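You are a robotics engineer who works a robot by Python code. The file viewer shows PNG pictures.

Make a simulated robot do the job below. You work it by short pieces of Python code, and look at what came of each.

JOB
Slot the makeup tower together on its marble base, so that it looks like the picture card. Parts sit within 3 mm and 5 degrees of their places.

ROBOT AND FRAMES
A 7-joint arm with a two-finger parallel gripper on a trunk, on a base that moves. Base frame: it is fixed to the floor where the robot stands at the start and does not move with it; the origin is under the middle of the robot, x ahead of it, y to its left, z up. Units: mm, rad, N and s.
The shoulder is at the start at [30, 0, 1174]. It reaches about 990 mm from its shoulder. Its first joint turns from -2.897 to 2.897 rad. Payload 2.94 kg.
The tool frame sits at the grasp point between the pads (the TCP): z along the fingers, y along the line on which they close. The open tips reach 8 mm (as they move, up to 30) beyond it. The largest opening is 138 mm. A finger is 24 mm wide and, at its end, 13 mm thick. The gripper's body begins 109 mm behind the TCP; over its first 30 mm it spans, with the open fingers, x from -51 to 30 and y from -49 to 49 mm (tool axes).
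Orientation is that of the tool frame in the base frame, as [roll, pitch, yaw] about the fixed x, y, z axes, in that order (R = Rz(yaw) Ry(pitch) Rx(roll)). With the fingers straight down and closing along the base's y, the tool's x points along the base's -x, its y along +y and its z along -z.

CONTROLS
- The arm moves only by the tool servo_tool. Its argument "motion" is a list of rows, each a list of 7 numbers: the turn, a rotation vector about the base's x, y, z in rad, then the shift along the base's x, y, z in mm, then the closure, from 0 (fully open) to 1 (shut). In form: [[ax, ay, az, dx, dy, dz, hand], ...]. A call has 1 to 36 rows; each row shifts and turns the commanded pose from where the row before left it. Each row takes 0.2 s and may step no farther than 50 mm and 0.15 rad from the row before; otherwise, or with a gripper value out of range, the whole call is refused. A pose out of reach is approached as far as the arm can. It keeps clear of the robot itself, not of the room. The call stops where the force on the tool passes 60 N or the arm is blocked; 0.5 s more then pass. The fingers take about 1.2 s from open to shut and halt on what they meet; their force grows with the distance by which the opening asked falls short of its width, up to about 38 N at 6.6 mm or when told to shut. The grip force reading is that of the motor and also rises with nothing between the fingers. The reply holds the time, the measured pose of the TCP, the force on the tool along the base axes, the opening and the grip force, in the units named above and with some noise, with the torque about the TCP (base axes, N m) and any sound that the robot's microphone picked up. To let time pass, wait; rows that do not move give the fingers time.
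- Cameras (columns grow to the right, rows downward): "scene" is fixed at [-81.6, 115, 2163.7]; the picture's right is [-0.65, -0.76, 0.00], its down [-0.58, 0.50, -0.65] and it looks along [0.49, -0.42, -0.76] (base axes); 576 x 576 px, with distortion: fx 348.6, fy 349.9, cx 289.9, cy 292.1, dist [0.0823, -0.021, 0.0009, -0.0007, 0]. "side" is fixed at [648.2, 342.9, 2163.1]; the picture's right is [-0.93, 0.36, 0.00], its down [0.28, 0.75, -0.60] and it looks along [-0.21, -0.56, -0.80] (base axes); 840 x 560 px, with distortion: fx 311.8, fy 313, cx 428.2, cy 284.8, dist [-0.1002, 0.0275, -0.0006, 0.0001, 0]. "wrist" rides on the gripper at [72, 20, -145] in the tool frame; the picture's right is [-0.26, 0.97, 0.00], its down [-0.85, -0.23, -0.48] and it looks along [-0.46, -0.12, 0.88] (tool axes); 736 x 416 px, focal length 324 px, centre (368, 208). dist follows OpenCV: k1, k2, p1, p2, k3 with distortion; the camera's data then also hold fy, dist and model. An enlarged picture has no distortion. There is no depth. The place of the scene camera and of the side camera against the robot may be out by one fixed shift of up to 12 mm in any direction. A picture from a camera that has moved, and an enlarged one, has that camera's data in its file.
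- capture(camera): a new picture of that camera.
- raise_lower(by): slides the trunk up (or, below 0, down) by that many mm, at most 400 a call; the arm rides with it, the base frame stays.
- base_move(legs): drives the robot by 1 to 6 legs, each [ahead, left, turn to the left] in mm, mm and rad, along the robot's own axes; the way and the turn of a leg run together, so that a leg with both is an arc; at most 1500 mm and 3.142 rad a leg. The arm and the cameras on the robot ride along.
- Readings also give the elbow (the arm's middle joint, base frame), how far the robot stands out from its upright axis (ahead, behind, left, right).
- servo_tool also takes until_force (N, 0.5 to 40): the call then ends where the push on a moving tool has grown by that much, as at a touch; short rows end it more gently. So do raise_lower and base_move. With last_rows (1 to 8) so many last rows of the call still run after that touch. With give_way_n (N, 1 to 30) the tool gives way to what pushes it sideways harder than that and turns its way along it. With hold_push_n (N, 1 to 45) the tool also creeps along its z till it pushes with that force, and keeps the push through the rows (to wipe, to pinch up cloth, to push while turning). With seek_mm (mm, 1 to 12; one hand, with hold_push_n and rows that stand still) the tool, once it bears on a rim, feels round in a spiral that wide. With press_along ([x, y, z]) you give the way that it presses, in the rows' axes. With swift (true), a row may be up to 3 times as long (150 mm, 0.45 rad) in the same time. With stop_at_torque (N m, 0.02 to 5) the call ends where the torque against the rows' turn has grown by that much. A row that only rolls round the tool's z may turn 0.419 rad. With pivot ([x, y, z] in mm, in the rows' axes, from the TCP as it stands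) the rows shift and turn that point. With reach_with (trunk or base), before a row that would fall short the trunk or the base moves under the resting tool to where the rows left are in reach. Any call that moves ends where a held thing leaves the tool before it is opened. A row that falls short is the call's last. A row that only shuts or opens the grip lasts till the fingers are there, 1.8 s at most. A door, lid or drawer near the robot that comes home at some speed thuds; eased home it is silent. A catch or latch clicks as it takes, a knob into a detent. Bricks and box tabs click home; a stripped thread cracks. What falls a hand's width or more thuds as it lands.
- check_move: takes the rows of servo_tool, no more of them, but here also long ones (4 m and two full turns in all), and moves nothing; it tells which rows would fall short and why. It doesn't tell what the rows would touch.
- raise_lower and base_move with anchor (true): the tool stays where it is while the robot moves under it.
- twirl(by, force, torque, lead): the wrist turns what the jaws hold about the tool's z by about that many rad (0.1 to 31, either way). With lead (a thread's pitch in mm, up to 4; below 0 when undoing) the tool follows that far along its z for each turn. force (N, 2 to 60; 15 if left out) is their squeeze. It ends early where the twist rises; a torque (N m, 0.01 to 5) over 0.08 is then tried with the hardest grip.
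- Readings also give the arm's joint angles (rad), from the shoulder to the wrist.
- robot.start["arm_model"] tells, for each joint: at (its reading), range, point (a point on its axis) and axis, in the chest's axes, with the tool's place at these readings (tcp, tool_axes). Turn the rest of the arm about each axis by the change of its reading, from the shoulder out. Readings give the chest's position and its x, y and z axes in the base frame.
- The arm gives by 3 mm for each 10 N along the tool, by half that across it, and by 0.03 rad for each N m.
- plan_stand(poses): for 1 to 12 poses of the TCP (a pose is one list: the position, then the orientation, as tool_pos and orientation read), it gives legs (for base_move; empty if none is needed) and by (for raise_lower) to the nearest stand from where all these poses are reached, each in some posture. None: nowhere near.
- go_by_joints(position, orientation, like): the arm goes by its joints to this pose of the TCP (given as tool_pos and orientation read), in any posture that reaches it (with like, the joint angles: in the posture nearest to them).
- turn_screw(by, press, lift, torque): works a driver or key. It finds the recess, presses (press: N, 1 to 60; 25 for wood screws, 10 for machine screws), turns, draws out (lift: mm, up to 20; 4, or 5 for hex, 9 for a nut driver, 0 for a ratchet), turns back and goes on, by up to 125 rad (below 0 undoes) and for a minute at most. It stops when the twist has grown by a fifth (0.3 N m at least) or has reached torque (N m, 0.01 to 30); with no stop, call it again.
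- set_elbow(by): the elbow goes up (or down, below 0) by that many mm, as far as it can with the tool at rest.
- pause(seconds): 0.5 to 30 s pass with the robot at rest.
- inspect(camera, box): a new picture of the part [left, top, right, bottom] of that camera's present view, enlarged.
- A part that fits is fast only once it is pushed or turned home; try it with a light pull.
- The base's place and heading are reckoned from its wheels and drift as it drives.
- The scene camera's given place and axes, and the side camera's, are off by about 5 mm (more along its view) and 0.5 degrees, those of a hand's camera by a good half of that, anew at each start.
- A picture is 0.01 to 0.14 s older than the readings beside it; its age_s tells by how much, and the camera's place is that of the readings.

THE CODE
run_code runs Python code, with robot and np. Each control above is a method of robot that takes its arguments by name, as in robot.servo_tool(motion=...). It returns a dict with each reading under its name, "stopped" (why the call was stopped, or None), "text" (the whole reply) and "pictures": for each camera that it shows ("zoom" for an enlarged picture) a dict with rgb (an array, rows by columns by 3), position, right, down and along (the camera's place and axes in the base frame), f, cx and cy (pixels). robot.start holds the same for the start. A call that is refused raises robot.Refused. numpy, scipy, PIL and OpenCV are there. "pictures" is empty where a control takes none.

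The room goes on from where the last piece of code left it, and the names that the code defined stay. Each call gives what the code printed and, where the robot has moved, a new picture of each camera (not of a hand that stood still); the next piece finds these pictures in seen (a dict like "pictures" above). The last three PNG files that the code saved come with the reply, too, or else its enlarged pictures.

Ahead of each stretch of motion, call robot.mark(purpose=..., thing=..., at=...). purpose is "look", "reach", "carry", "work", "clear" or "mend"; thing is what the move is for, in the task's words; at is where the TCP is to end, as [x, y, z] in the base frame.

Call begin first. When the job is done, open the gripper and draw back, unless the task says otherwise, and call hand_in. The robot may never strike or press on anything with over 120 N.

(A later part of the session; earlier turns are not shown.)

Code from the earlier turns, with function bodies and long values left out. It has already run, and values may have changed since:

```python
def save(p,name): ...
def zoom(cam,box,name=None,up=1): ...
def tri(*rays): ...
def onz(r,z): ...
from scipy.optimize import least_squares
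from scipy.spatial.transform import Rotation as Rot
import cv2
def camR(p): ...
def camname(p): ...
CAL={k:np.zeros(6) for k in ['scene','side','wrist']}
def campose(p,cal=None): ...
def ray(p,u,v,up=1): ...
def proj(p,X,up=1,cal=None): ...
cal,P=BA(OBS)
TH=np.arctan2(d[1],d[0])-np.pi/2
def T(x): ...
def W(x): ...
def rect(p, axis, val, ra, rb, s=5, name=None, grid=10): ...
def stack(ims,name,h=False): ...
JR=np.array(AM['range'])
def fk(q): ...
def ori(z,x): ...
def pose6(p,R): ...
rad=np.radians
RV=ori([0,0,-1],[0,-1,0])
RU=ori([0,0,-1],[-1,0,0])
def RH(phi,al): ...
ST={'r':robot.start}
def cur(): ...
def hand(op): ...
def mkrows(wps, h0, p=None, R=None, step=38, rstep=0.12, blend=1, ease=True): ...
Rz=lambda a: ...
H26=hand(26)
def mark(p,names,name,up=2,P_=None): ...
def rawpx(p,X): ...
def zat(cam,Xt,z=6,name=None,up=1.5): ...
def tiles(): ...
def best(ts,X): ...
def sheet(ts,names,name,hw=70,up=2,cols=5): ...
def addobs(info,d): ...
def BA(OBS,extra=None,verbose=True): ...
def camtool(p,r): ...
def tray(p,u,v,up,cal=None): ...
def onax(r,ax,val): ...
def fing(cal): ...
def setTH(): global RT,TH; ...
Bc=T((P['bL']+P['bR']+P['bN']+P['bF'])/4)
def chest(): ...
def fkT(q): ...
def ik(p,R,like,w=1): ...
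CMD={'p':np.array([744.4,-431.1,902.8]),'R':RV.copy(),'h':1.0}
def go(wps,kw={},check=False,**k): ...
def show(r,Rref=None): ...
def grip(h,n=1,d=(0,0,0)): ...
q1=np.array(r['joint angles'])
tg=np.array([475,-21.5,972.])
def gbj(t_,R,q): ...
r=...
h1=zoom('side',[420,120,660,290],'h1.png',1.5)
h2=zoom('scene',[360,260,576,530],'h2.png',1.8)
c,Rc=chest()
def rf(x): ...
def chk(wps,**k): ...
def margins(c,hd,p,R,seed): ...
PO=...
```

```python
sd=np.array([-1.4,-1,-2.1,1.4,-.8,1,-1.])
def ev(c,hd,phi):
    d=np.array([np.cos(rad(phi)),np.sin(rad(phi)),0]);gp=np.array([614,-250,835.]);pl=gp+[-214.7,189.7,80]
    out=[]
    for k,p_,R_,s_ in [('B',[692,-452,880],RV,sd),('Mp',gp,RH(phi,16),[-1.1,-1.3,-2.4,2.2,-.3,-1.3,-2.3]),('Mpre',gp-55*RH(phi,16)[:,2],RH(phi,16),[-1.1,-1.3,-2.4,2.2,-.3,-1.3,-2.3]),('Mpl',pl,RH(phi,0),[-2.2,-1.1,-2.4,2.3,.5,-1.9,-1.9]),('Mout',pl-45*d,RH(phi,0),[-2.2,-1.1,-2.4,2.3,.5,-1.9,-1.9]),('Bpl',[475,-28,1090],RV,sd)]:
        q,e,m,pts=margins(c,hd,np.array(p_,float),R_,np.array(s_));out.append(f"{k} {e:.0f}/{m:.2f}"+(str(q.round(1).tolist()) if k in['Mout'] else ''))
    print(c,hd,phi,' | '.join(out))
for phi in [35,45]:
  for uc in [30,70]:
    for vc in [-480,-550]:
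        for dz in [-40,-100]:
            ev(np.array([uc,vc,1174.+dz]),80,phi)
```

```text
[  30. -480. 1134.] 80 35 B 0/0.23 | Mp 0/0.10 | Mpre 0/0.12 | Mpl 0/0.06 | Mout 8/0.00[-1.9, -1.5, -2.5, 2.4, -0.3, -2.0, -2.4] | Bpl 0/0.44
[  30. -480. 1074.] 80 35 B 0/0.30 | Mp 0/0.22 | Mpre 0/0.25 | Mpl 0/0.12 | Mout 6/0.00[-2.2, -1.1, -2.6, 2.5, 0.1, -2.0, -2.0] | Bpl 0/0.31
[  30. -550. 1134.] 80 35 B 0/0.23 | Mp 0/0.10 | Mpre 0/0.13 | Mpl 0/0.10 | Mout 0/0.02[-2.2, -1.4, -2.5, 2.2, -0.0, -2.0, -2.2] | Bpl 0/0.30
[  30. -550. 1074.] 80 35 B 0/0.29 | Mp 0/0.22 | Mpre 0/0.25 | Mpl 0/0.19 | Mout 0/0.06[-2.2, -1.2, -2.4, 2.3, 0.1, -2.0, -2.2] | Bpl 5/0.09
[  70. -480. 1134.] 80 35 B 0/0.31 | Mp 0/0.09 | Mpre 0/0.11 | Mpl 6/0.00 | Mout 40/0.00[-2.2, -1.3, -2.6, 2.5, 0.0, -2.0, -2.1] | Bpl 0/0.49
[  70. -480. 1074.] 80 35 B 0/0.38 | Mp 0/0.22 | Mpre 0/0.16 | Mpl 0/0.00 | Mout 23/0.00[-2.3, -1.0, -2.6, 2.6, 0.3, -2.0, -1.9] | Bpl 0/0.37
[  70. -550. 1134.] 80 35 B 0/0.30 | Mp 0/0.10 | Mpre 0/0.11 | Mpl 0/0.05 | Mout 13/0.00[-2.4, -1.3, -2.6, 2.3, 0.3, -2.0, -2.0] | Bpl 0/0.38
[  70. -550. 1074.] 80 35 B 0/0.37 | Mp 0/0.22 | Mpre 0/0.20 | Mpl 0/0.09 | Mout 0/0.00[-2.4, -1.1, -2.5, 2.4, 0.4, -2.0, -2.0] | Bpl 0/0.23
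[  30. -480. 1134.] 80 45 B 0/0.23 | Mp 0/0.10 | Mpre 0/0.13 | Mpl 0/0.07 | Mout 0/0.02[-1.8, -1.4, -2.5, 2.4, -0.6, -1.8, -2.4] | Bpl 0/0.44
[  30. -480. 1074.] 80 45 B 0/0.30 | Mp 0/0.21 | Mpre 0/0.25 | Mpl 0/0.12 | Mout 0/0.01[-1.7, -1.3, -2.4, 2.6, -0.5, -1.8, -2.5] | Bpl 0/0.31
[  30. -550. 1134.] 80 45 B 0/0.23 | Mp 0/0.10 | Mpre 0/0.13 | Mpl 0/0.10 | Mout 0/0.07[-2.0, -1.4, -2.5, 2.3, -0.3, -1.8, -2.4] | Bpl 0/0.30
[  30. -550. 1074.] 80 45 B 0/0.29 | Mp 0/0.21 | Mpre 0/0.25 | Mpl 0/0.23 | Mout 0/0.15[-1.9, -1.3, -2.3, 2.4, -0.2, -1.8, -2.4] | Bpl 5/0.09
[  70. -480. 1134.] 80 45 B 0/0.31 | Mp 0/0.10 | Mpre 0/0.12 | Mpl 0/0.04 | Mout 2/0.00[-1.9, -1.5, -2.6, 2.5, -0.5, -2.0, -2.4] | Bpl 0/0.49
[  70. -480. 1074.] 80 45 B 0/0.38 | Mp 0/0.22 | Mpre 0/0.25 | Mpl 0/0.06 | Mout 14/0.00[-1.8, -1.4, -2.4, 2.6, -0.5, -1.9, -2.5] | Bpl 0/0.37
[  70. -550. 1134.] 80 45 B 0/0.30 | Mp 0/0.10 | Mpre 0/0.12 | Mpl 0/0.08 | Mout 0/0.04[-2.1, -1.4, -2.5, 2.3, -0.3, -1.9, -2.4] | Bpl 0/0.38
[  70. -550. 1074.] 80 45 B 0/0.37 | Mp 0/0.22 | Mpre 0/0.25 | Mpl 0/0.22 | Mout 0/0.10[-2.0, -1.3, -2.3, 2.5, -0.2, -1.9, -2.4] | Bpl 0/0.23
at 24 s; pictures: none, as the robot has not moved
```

```python
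def leg(tuv,hd):
    x,y,h=ST['r']['robot x, y, heading'];th=TH+rad(hd)-h
    d=Rot.from_euler('z',-h).apply(W([tuv[0],tuv[1],0])-[x,y,0])[:2]
    V=np.array([[np.sin(th)/th,-(1-np.cos(th))/th],[(1-np.cos(th))/th,np.sin(th)/th]]);a=np.linalg.solve(V,d);return [float(a[0]),float(a[1]),float(th)]
lg=leg([50,-535],80);print(lg)
r=show(robot.base_move(legs=[lg],anchor=True),RV);print(chest()[0],np.degrees(r['robot x, y, heading'][2]-TH))
```

```text
[-46.805977784944886, -81.8534198775046, 1.4116372829974884]
t=35.6 stop=None p=[ 446.  -397.2 1130.3] F=[0.4 0.2 0.2] M=[0.01, -0.01, 0.0] open=5.9 ff=37.6 q=[-0.824, -0.456, -1.667, 1.915, -0.483, 1.22, -0.855] dR(deg)=[0.06, 0.15, 0.54]
[  53.  -533.9 1172.3] 80.30726105096697
at 36 s; pictures: scene, wrist, side
```

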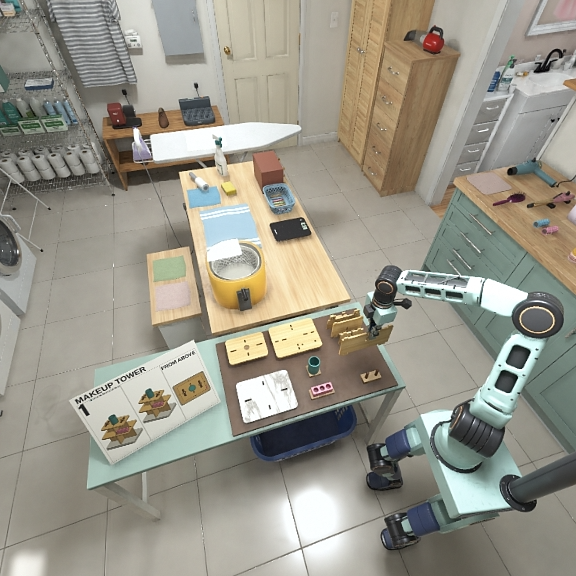

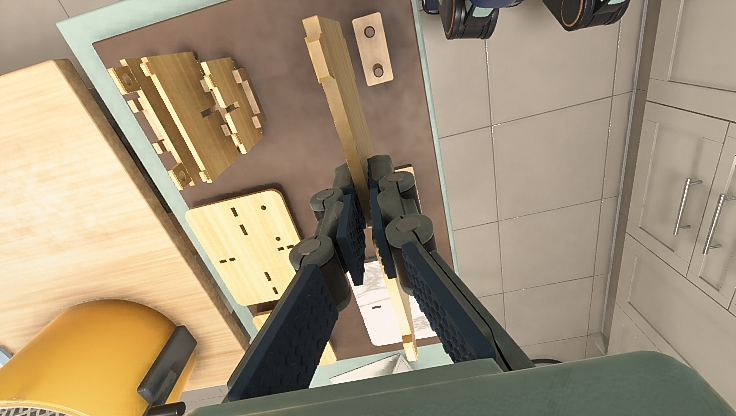

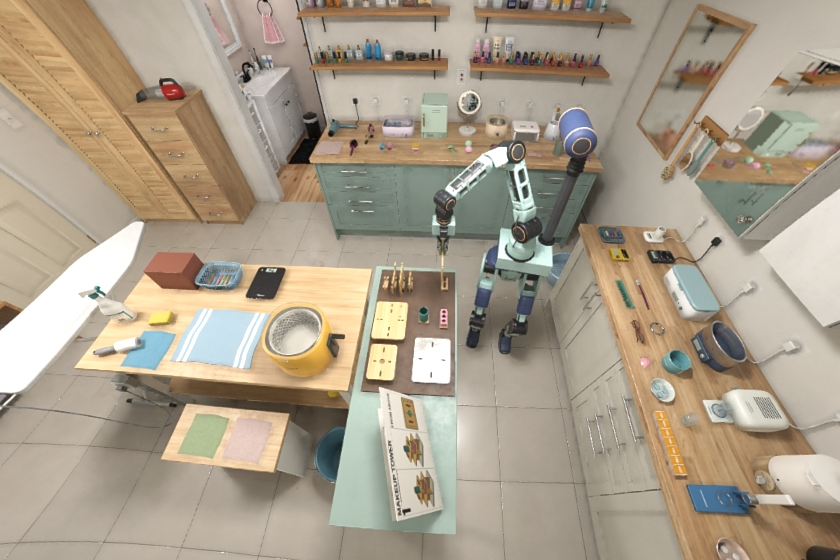

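```python
r=show(robot.raise_lower(by=-70),RV)
ODO={'R':np.eye(3),'t':np.zeros(3)}   # map = R*reported + t
def blob(p,n,X=None,z=None,hw=22,s=6,dark=True,area=None):
    # centre of the dark opening nearest to X on its level plane
    X=T(P[n]) if X is None else np.array(X,float)
    I=np.asarray(rect(p,'z',X[2],(X[1]+hw,X[1]-hw),(X[0]+hw,X[0]-hw),s,grid=0)).astype(float).mean(2)
    hi=np.percentile(I,80);lo=np.percentile(I[I>0],2);m=((I<(hi*.6+lo*.4))).astype(np.uint8)
    k,lab,st,ce=cv2.connectedComponentsWithStats(m);bst=None
    for i in range(1,k):
        x,y,w,h,a=st[i]
        if x==0 or y==0 or x+w>=m.shape[1] or y+h>=m.shape[0] or a<25*s*s:continue
        c=np.array([X[0]+hw-ce[i][1]/s,X[1]+hw-ce[i][0]/s,X[2]]);d=np.linalg.norm(c-X)
        if bst is None or d<bst[1]:bst=(c,d,h/s,w/s,a/s/s)
    return bst
TD=tiles()
idd=sheet(TD,['p1','p2','mR','mR2','mh2','mF','mF2','mL2','mL','bF'],'sd.png',hw=70)
```

```text
t=37.0 stop=None p=[ 446.1 -397.8 1061.3] F=[ 0.4  0.1 -2.2] M=[-0.03, -0.0, 0.02] open=5.9 ff=37.4 q=[-0.824, -0.454, -1.669, 1.915, -0.48, 1.22, -0.857] dR(deg)=[0.06, 0.15, 0.54]
at 37 s; pictures: scene, wrist, side, sd.png
```

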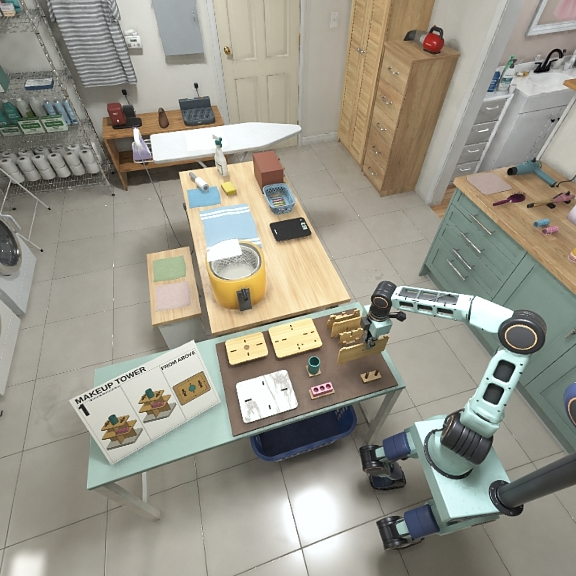

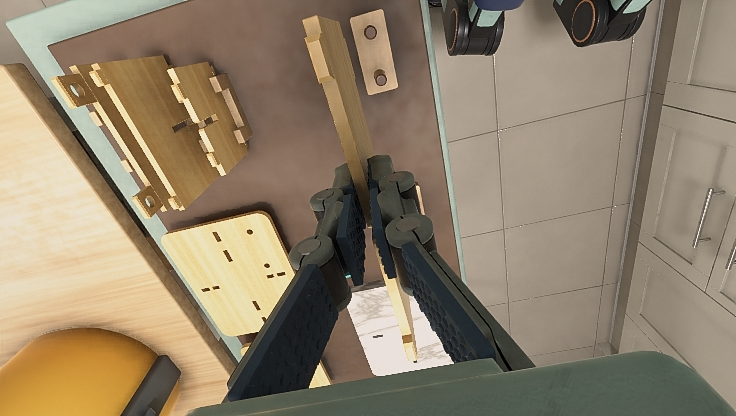

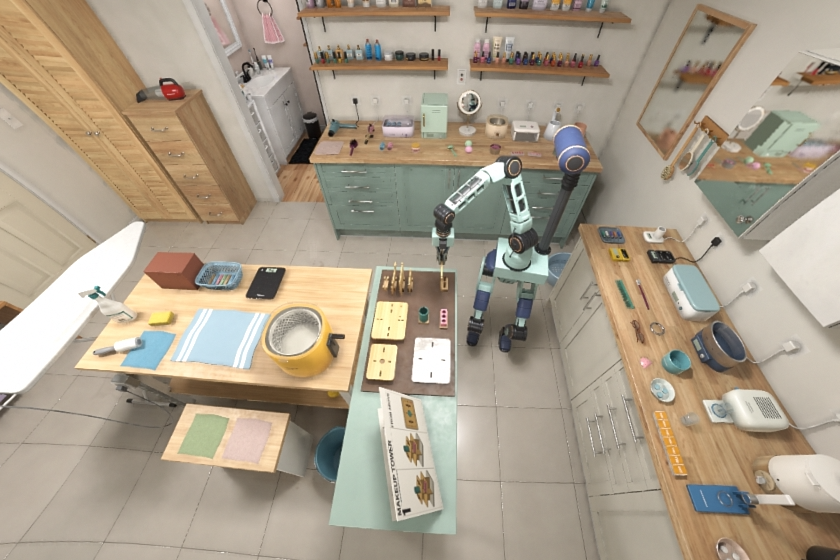

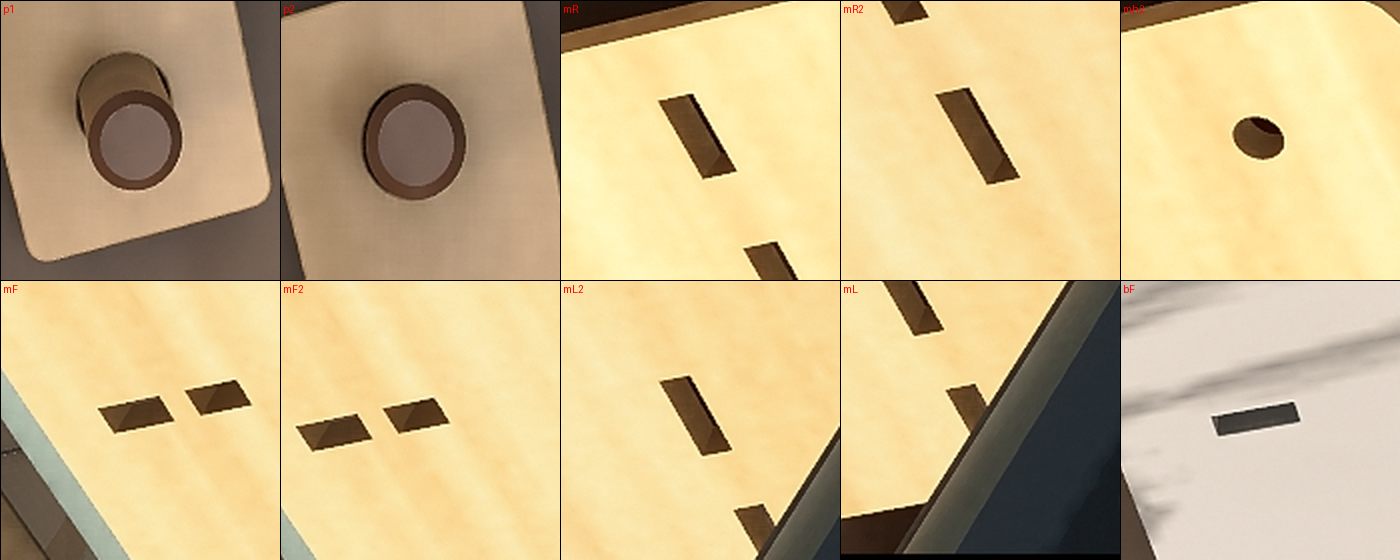

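```python
OD=addobs(idd,{'p1':(135.5,141),'p2':(416,142.5),'mR':(697.5,136.5),'mR2':(977.5,136.5),'mh2':(1258.5,137.5),'mF':(136.5,414.5),'mF2':(416.5,415.5),'mL2':(696,416),'bF':(1256,418.5)})
CMD['p'],CMD['R']=cur()
r=go([([470,-90,1030],RV,1),([475,-21.5,985],RV,1),([475,-21.5,921],RV,1,20)],check=True,step=32)
n1=zat('side',[475,-6,850],10,'n1.png');n2=zat('scene',[475,-6,850],8,'n2.png',2)
k4=zat('wrist',[475,-81,815],5,'k4.png',2)
```

```text
t=40.9 stop=None p=[474.1 -21.7 921.8] F=[ 0.7  0.7 -0.9] M=[-0.02, 0.0, -0.01] open=5.9 ff=37.3 q=[-2.166, -1.08, -2.196, 1.087, -0.831, 1.326, -0.311] dR(deg)=[0.06, -0.15, 0.02]
   meas-cmd [-0.9 -0.2  0.8]
at 41 s; pictures: scene, wrist, side, n1.png, n2.png, k4.png
```

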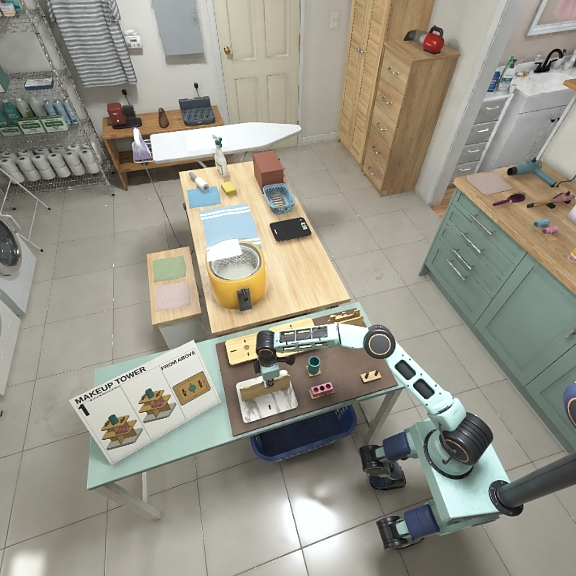

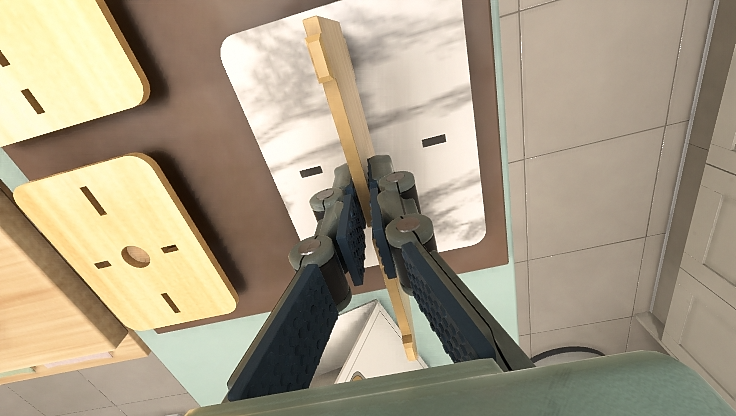

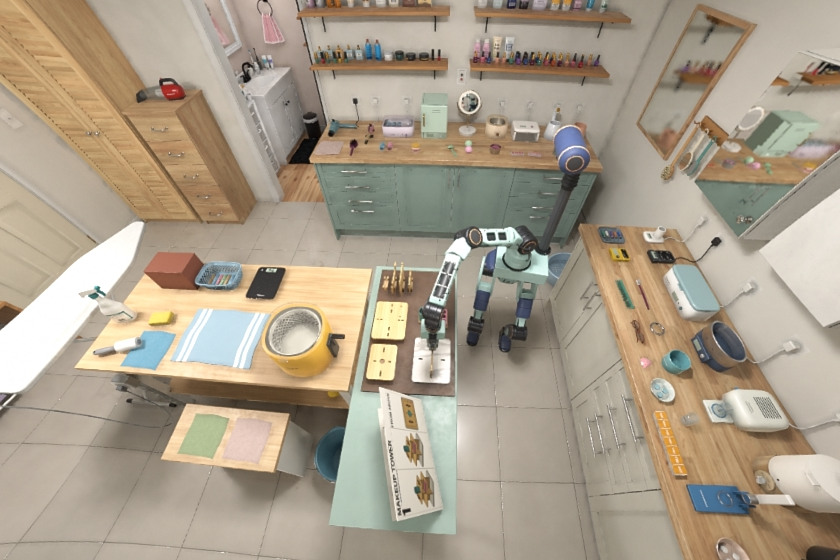

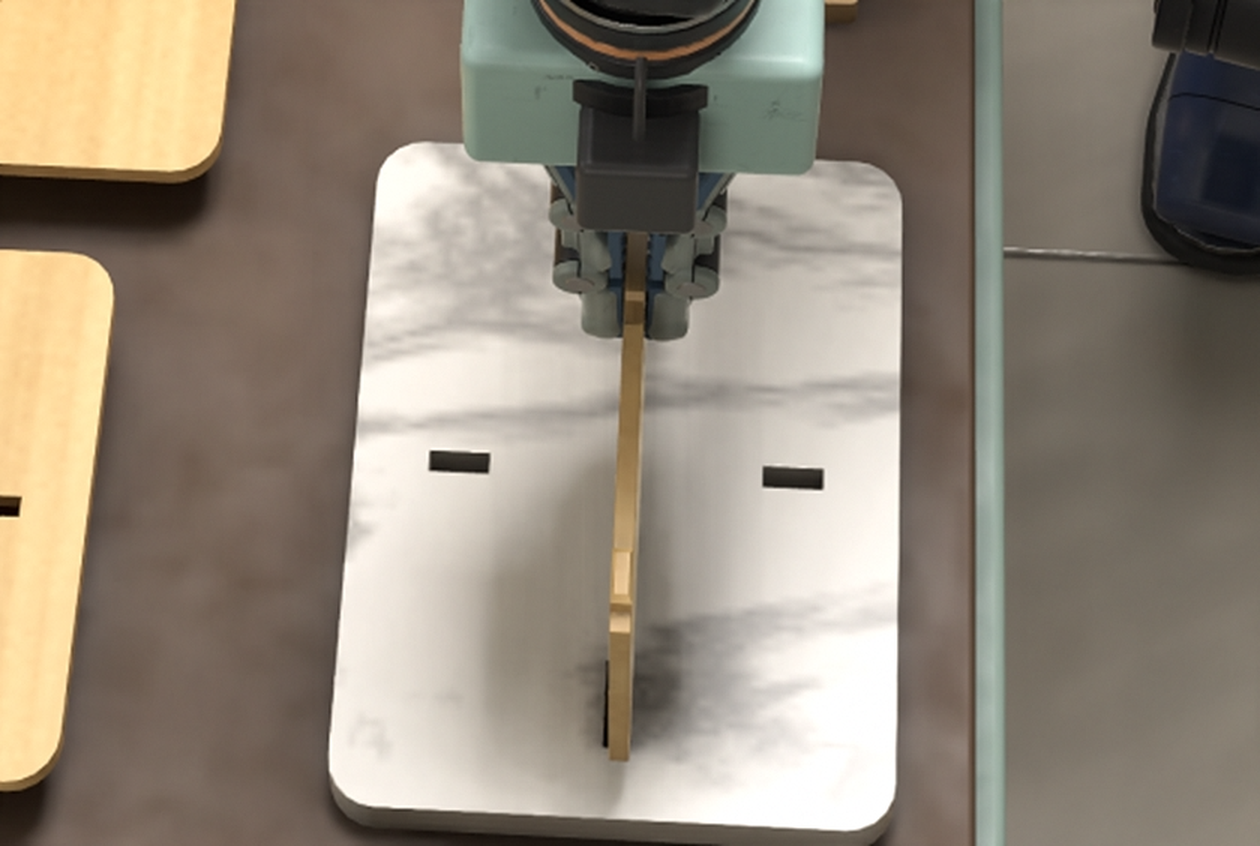

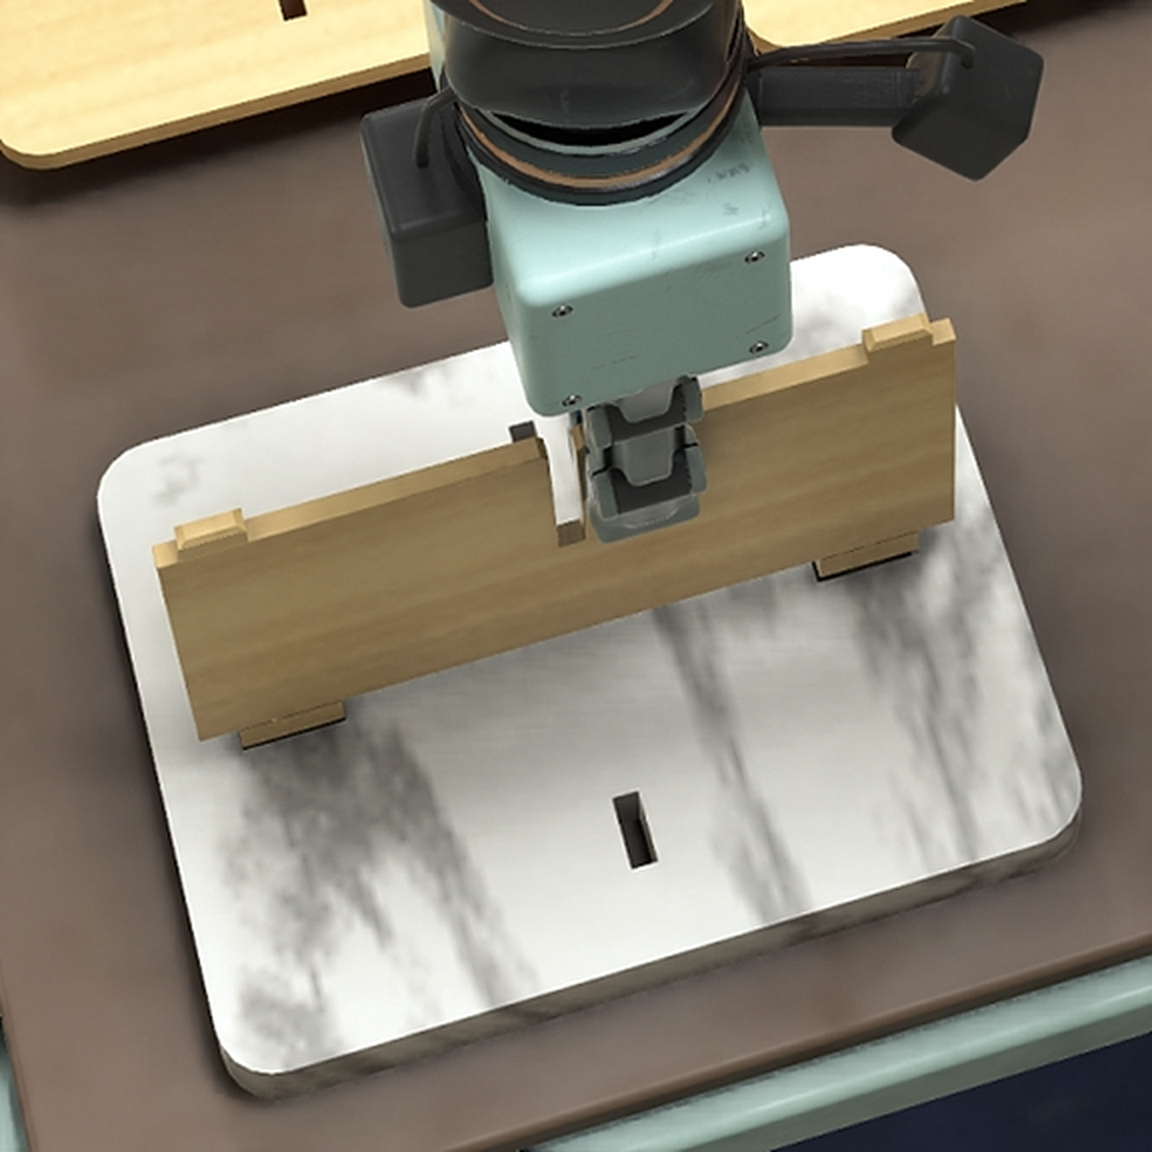

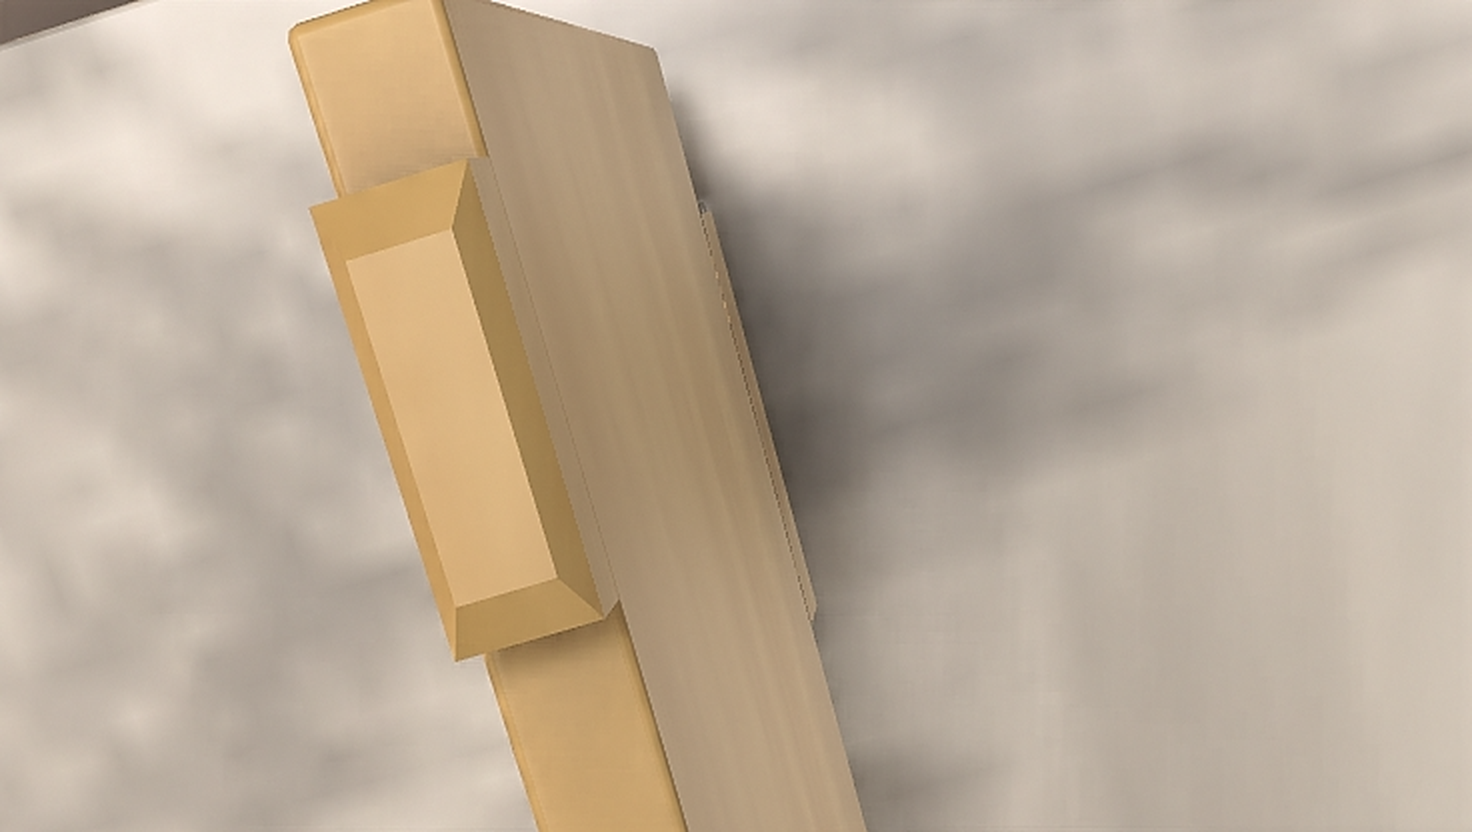

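```python
VC={}
def campose(p,cal=None):
    cal=cal or CAL
    if '_R' not in p: p['_R']=camR(p);p['_n']=camname(p)
    c=cal[p['_n']]+VC.get(tuple(p['position']),0);R=p['_R']
    return np.array(p['position'],float)+R@c[:3],R@Rot.from_rotvec(c[3:]).as_matrix()
def fixwrist(names,z=4,hw=20):
    obs=[]
    for n in names:
        p=zat('wrist',T(P[n]),z);key=tuple(p['position']);VC.pop(key,None);b=blob(p,n,hw=hw)
        if b is None or b[1]>7: print(n,'not found');continue
        u,v=proj(p,W(b[0]));obs.append((n,p,u,v,1));print(n,(b[0]-T(P[n]))[:2].round(1),'size',round(b[2],1),round(b[3],1),end='; ')
    def f(c):
        VC[key]=c;r=[]
        for n,p,u,v,_ in obs:
            o,d=ray(p,u,v);r+=list(np.cross(P[n]-o,d)/.15)
        return np.array(r+list(c[:3]/3)+list(c[3:]/.006))
    s=least_squares(f,np.zeros(6),x_scale=[1,1,1,.003,.003,.003],loss='soft_l1');VC[key]=s.x;R=obs[0][1]['_R']
    print('\nview corr',T(R@s.x[:3]).round(1),np.degrees(T(R@s.x[3:])).round(2).tolist(),'res',(np.linalg.norm(s.fun[:-6].reshape(-1,3),axis=1)*.15).round(2).tolist())
    return obs
OE=fixwrist(['bF','bN','tR','tL','tF','tN','mL'])
def fitpose(obs,p0,R0=np.eye(3),sr=.05):
    # obs: (local point, picture, u, v, up)
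    rs=[ray(*o[1:]) for o in obs]
    def f(x):
        R=Rot.from_rotvec(x[3:]).as_matrix()@R0
        return np.concatenate([np.cross(W(x[:3]+R@np.array(o[0],float))-a,d)/(.15 if o[1]['_n']=='wrist' else .3) for o,(a,d) in zip(obs,rs)]+[x[3:]/sr])
    s=least_squares(f,np.concatenate([p0,[0,0,0]]),x_scale=[1,1,1,.01,.01,.01],loss='soft_l1')
    print('pos',s.x[:3].round(2).tolist(),'rot deg',np.degrees(s.x[3:]).round(2).tolist(),'res',np.linalg.norm(s.fun[:-3].reshape(-1,3),axis=1).round(1).tolist())
    return s.x[:3],Rot.from_rotvec(s.x[3:]).as_matrix()@R0
L,H=97.5,98.7
pa,Ra=fitpose([([-3,L,H],n2,158,568,2),([-3,-L,H],n2,955,339,2),([-3,L,0],n2,200,741,2),([-3,-L,0],n2,952,520,2),
([3,L,H],n1,609,631,1.5),([-3,L,H],n1,630,632,1.5),([3,L,0],n1,610,760,1.5),([-3,L,0],n1,629,761,1.5),([0,84,H+7.5],n1,622,576,1.5),([0,4.5,H],n1,633,324,1.5),
([0,-84,H+7.5],k4,453,418,2),([-3,-L,0],k4,655,49,2)],Bc+[0,0,19])
print(Bc)
```

```text
bF [2.9 0.7] size 19.0 7.0; bN [2.2 1.1] size 19.3 7.0; tR [ 3.9 -0.2] size 6.7 27.0; tL [4.1 0.3] size 6.8 26.8; tF [ 4.2 -0.2] size 14.8 6.7; tN [4.  0.2] size 14.8 6.7; mL [ 3.9 -0.7] size 6.7 17.0; 
view corr [-2.5 -1.1 -2.1] [0.16, -0.1, 0.24] res [0.05, 0.02, 0.05, 0.03, 0.13, 0.06, 0.08]
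pos [473.2, -6.2, 828.93] rot deg [0.1, 0.25, 0.14] res [1.2, 1.9, 0.6, 1.5, 0.3, 0.2, 1.3, 0.7, 1.3, 0.9, 1.4, 1.4]
[475.   -6.5 812.6]
at 41 s; pictures: 216_zoom.png, 218_zoom.png, 220_zoom.png
```

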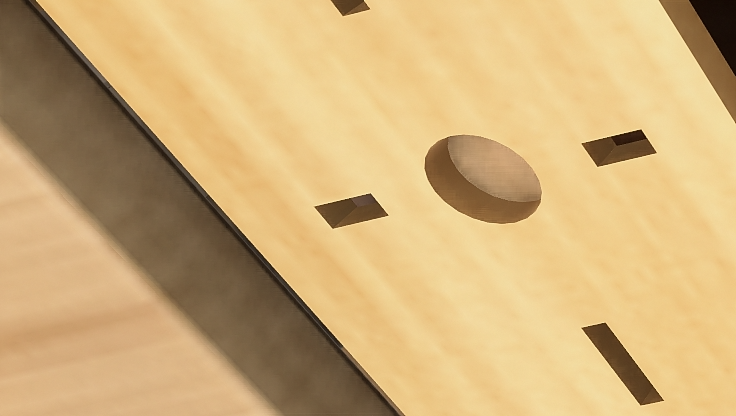

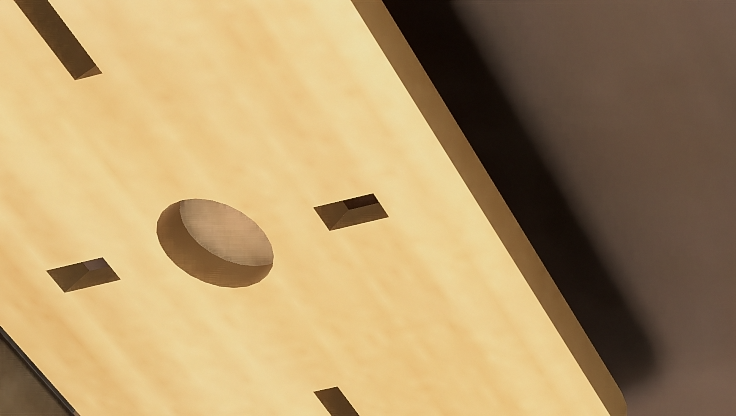

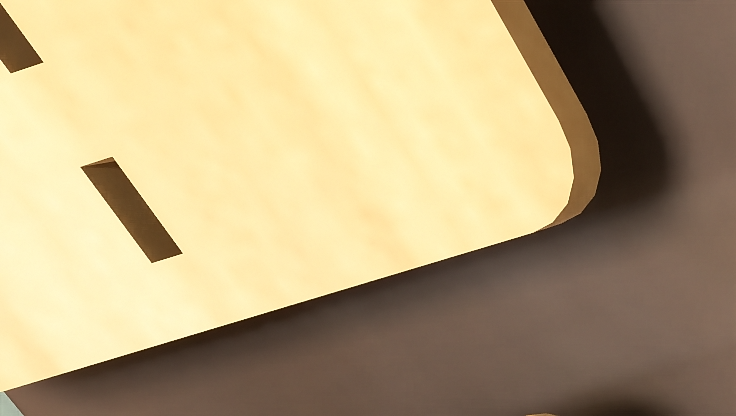

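```python
def push(d,dz,f,R=None,step=4,dirn=(0,0,-1),**kw):
    R=CMD['R'] if R is None else R;dirn=np.array(dirn,float)
    rv=Rot.from_matrix(R@CMD['R'].T).as_rotvec();n=int(np.ceil(dz/step));h=CMD['h']
    rows=[]
    if np.linalg.norm(d)>0.01 or np.linalg.norm(rv)>1e-4: rows=[list(W(rv))+list(W(d))+[h]]
    rows+=[[0,0,0]+list(W(dirn*dz/n))+[h]]*n
    p0=cur()[0]
    r=robot.servo_tool(motion=[[float(a) for a in x] for x in rows],until_force=f,**kw);show(r,R);print('  moved',cur()[0]-p0)
    if r['stopped']: CMD['p'],CMD['R']=cur()
    else: CMD['p']=CMD['p']+d+dirn*dz;CMD['R']=R
    return r
zh=cur()[0][2]
r=push(np.array([1.9,-.3,0]),21,12,Rz(-.14)@RV);print(r['text'])
n2=zat('scene',[475,-6,850],8,'n2.png',2)
```

```text
t=42.5 stop=None p=[477.3 -21.3 905.6] F=[-1.1 -2.3  9.8] M=[-0.16, 0.18, -0.04] open=5.9 ff=36.7 q=[-2.173, -1.114, -2.203, 1.072, -0.843, 1.316, -0.314] dR(deg)=[0.06, 0.03, 0.11]
  moved [  3.2   0.4 -16.2]
time: 42.5
tool_pos: [429.5, -209.2, 905.6]
orientation: [3.141, 0.001, -1.98]
ft_force: [-1.9, -1.7, 9.8]
ft_torque: [-0.07, 0.23, -0.04]
opening: 5.9
finger_force: 36.7
joint angles: [-2.173, -1.114, -2.203, 1.072, -0.843, 1.316, -0.314]
elbow: [182.6, -450.3, 1240.4]
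joints allow a turn about the tool's z of: [3.316, -2.793]
trunk travel left (down, up): [-323.0, 131.0]
robot x, y, heading: [-163.4, -512.6, 0.993]
stands out: [629.0, 283.0, 283.0, 385.0]
chest position: [-165.8, -510.5, 1102.8]
chest axes: [[0.5442, 0.8389, 0.0011], [-0.8389, 0.5442, -0.0007], [-0.0012, -0.0006, 1.0]]
at 43 s; pictures: scene, wrist, side, n2.png
```

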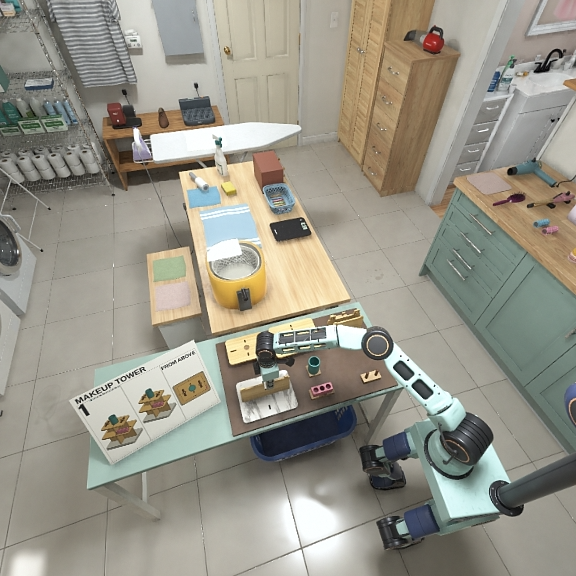

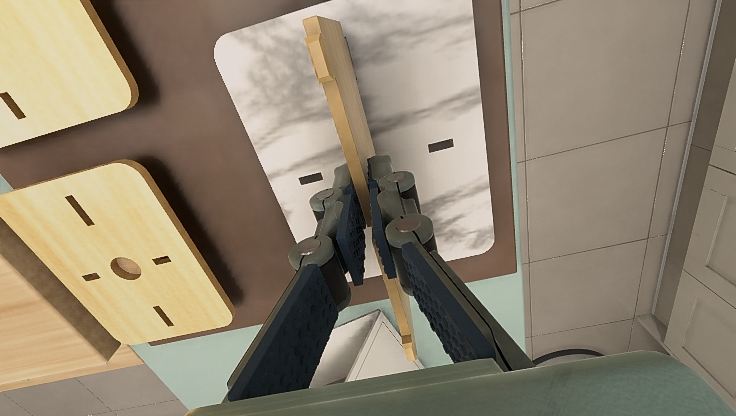

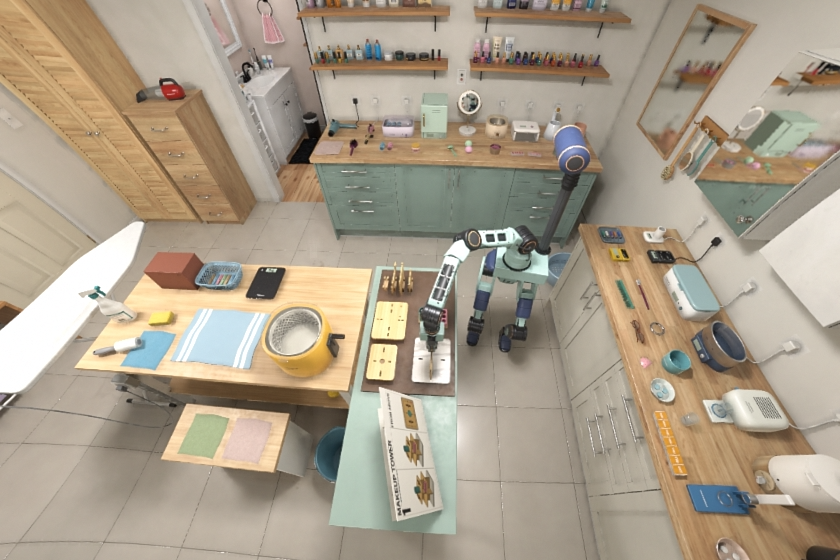

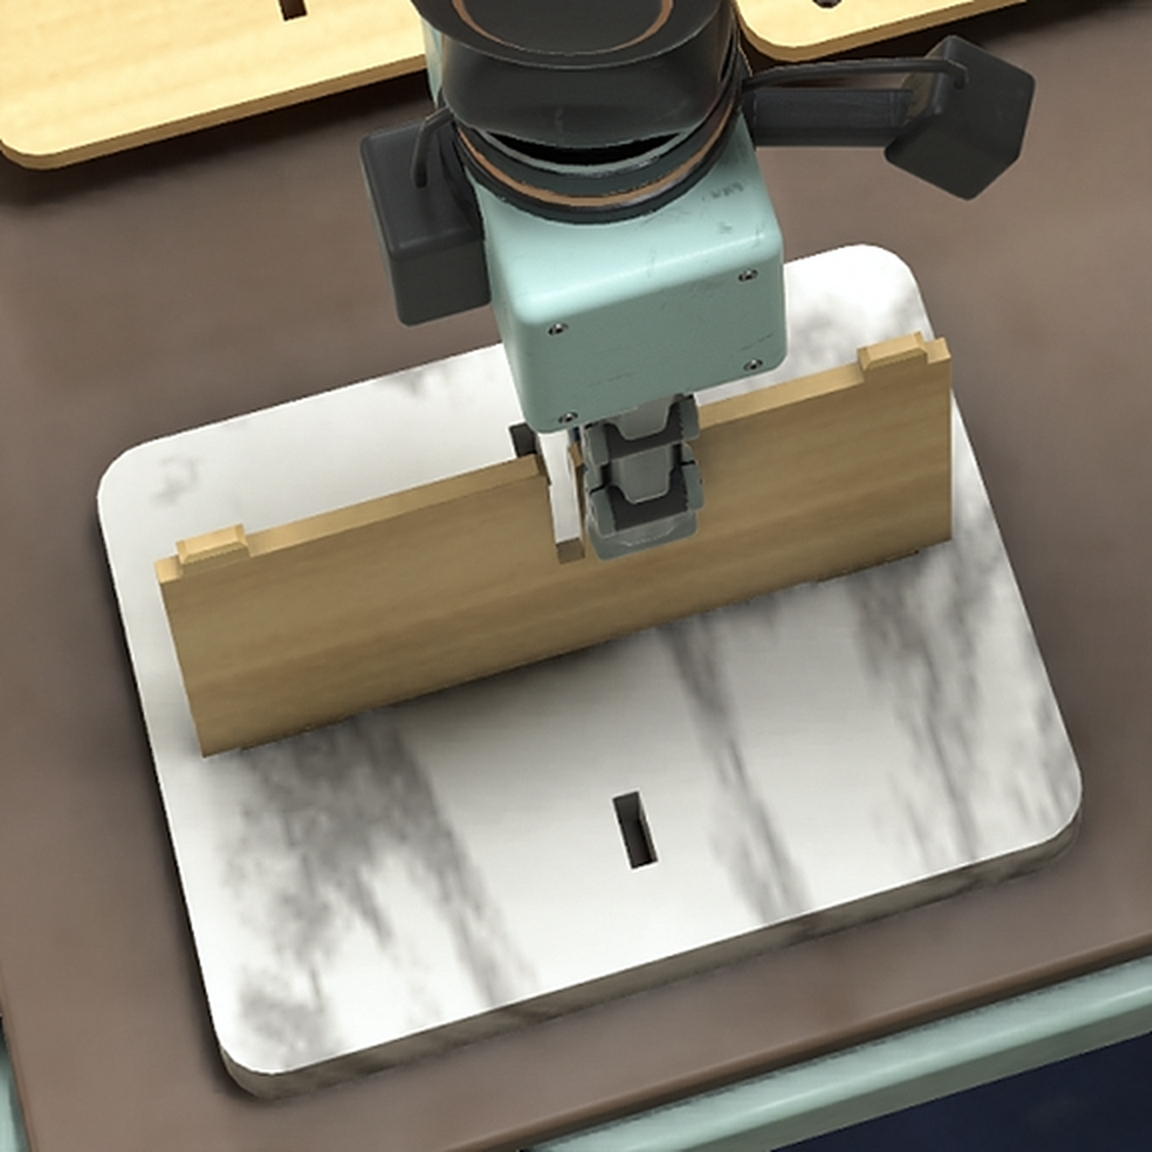

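```python
robot.mark(purpose='clear',thing='long lower panel',at=list(W([476,-22,965])))
pm=cur()[0]
r=show(robot.servo_tool(motion=[[0,0,0,0,0,3.5,1],[0,0,0,0,0,0,H26]]));CMD['p']=CMD['p']+[0,0,3.5];CMD['h']=H26
Cc=T((P['CL']+P['CR'])/2);gC=np.array([Cc[0],Cc[1]+22,903.])
robot.mark(purpose='reach',thing='short lower panel',at=list(W(gC)))
p=CMD['p']
r=go([(p+[0,0,55],RV,H26,25),(p+[15,-40,90],RV,H26),(gC+[-15,35,90],RV,H26),(gC+[0,0,60],RV,H26,25)],check=True)
OG=fixwrist(['mR','mF','mF2','mh1','mh2','mN','mL2','tR'])
n1=zat('side',[660,-430,900],9,'n1.png');n2=zat('scene',[475,-6,850],8,'n2.png',2)
k4=zoom('wrist',[250,0,520,170],'k4.png',2)
```

```text
t=43.4 stop=None p=[477.2 -20.8 902.7] F=[ 0.3 -0.3 -0.6] M=[-0.01, 0.02, 0.01] open=26.1 ff=0.1 q=[-2.173, -1.114, -2.204, 1.073, -0.846, 1.312, -0.314]
t=47.2 stop=None p=[ 655.3 -409.2  961.3] F=[ 0.1 -0.1 -0.1] M=[0.0, 0.0, -0.03] open=26.1 ff=0.1 q=[-1.381, -0.981, -2.126, 1.223, -0.81, 1.346, -0.967] dR(deg)=[0.06, -0.03, -0.03]
   meas-cmd [ 0.7 -0.9 -1.7]
mR [-0.  -1.7] size 6.7 16.8; mF [-0.1 -2.3] size 12.8 6.8; mF2 [ 0.1 -2.3] size 10.8 6.7; mh1 [ 0.4 -1.9] size 8.7 8.7; mh2 not found
mN not found
mL2 [ 0.4 -2.6] size 6.7 20.8; tR not found

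view corr [0.5 0.1 0.8] [0.12, 0.03, 0.17] res [0.04, 0.03, 0.05, 0.02, 0.03]
2.45 times; it has an f, cx and cy of its own (416, 736, 3)
at 47 s; pictures: scene, wrist, side, n1.png, n2.png, k4.png
```

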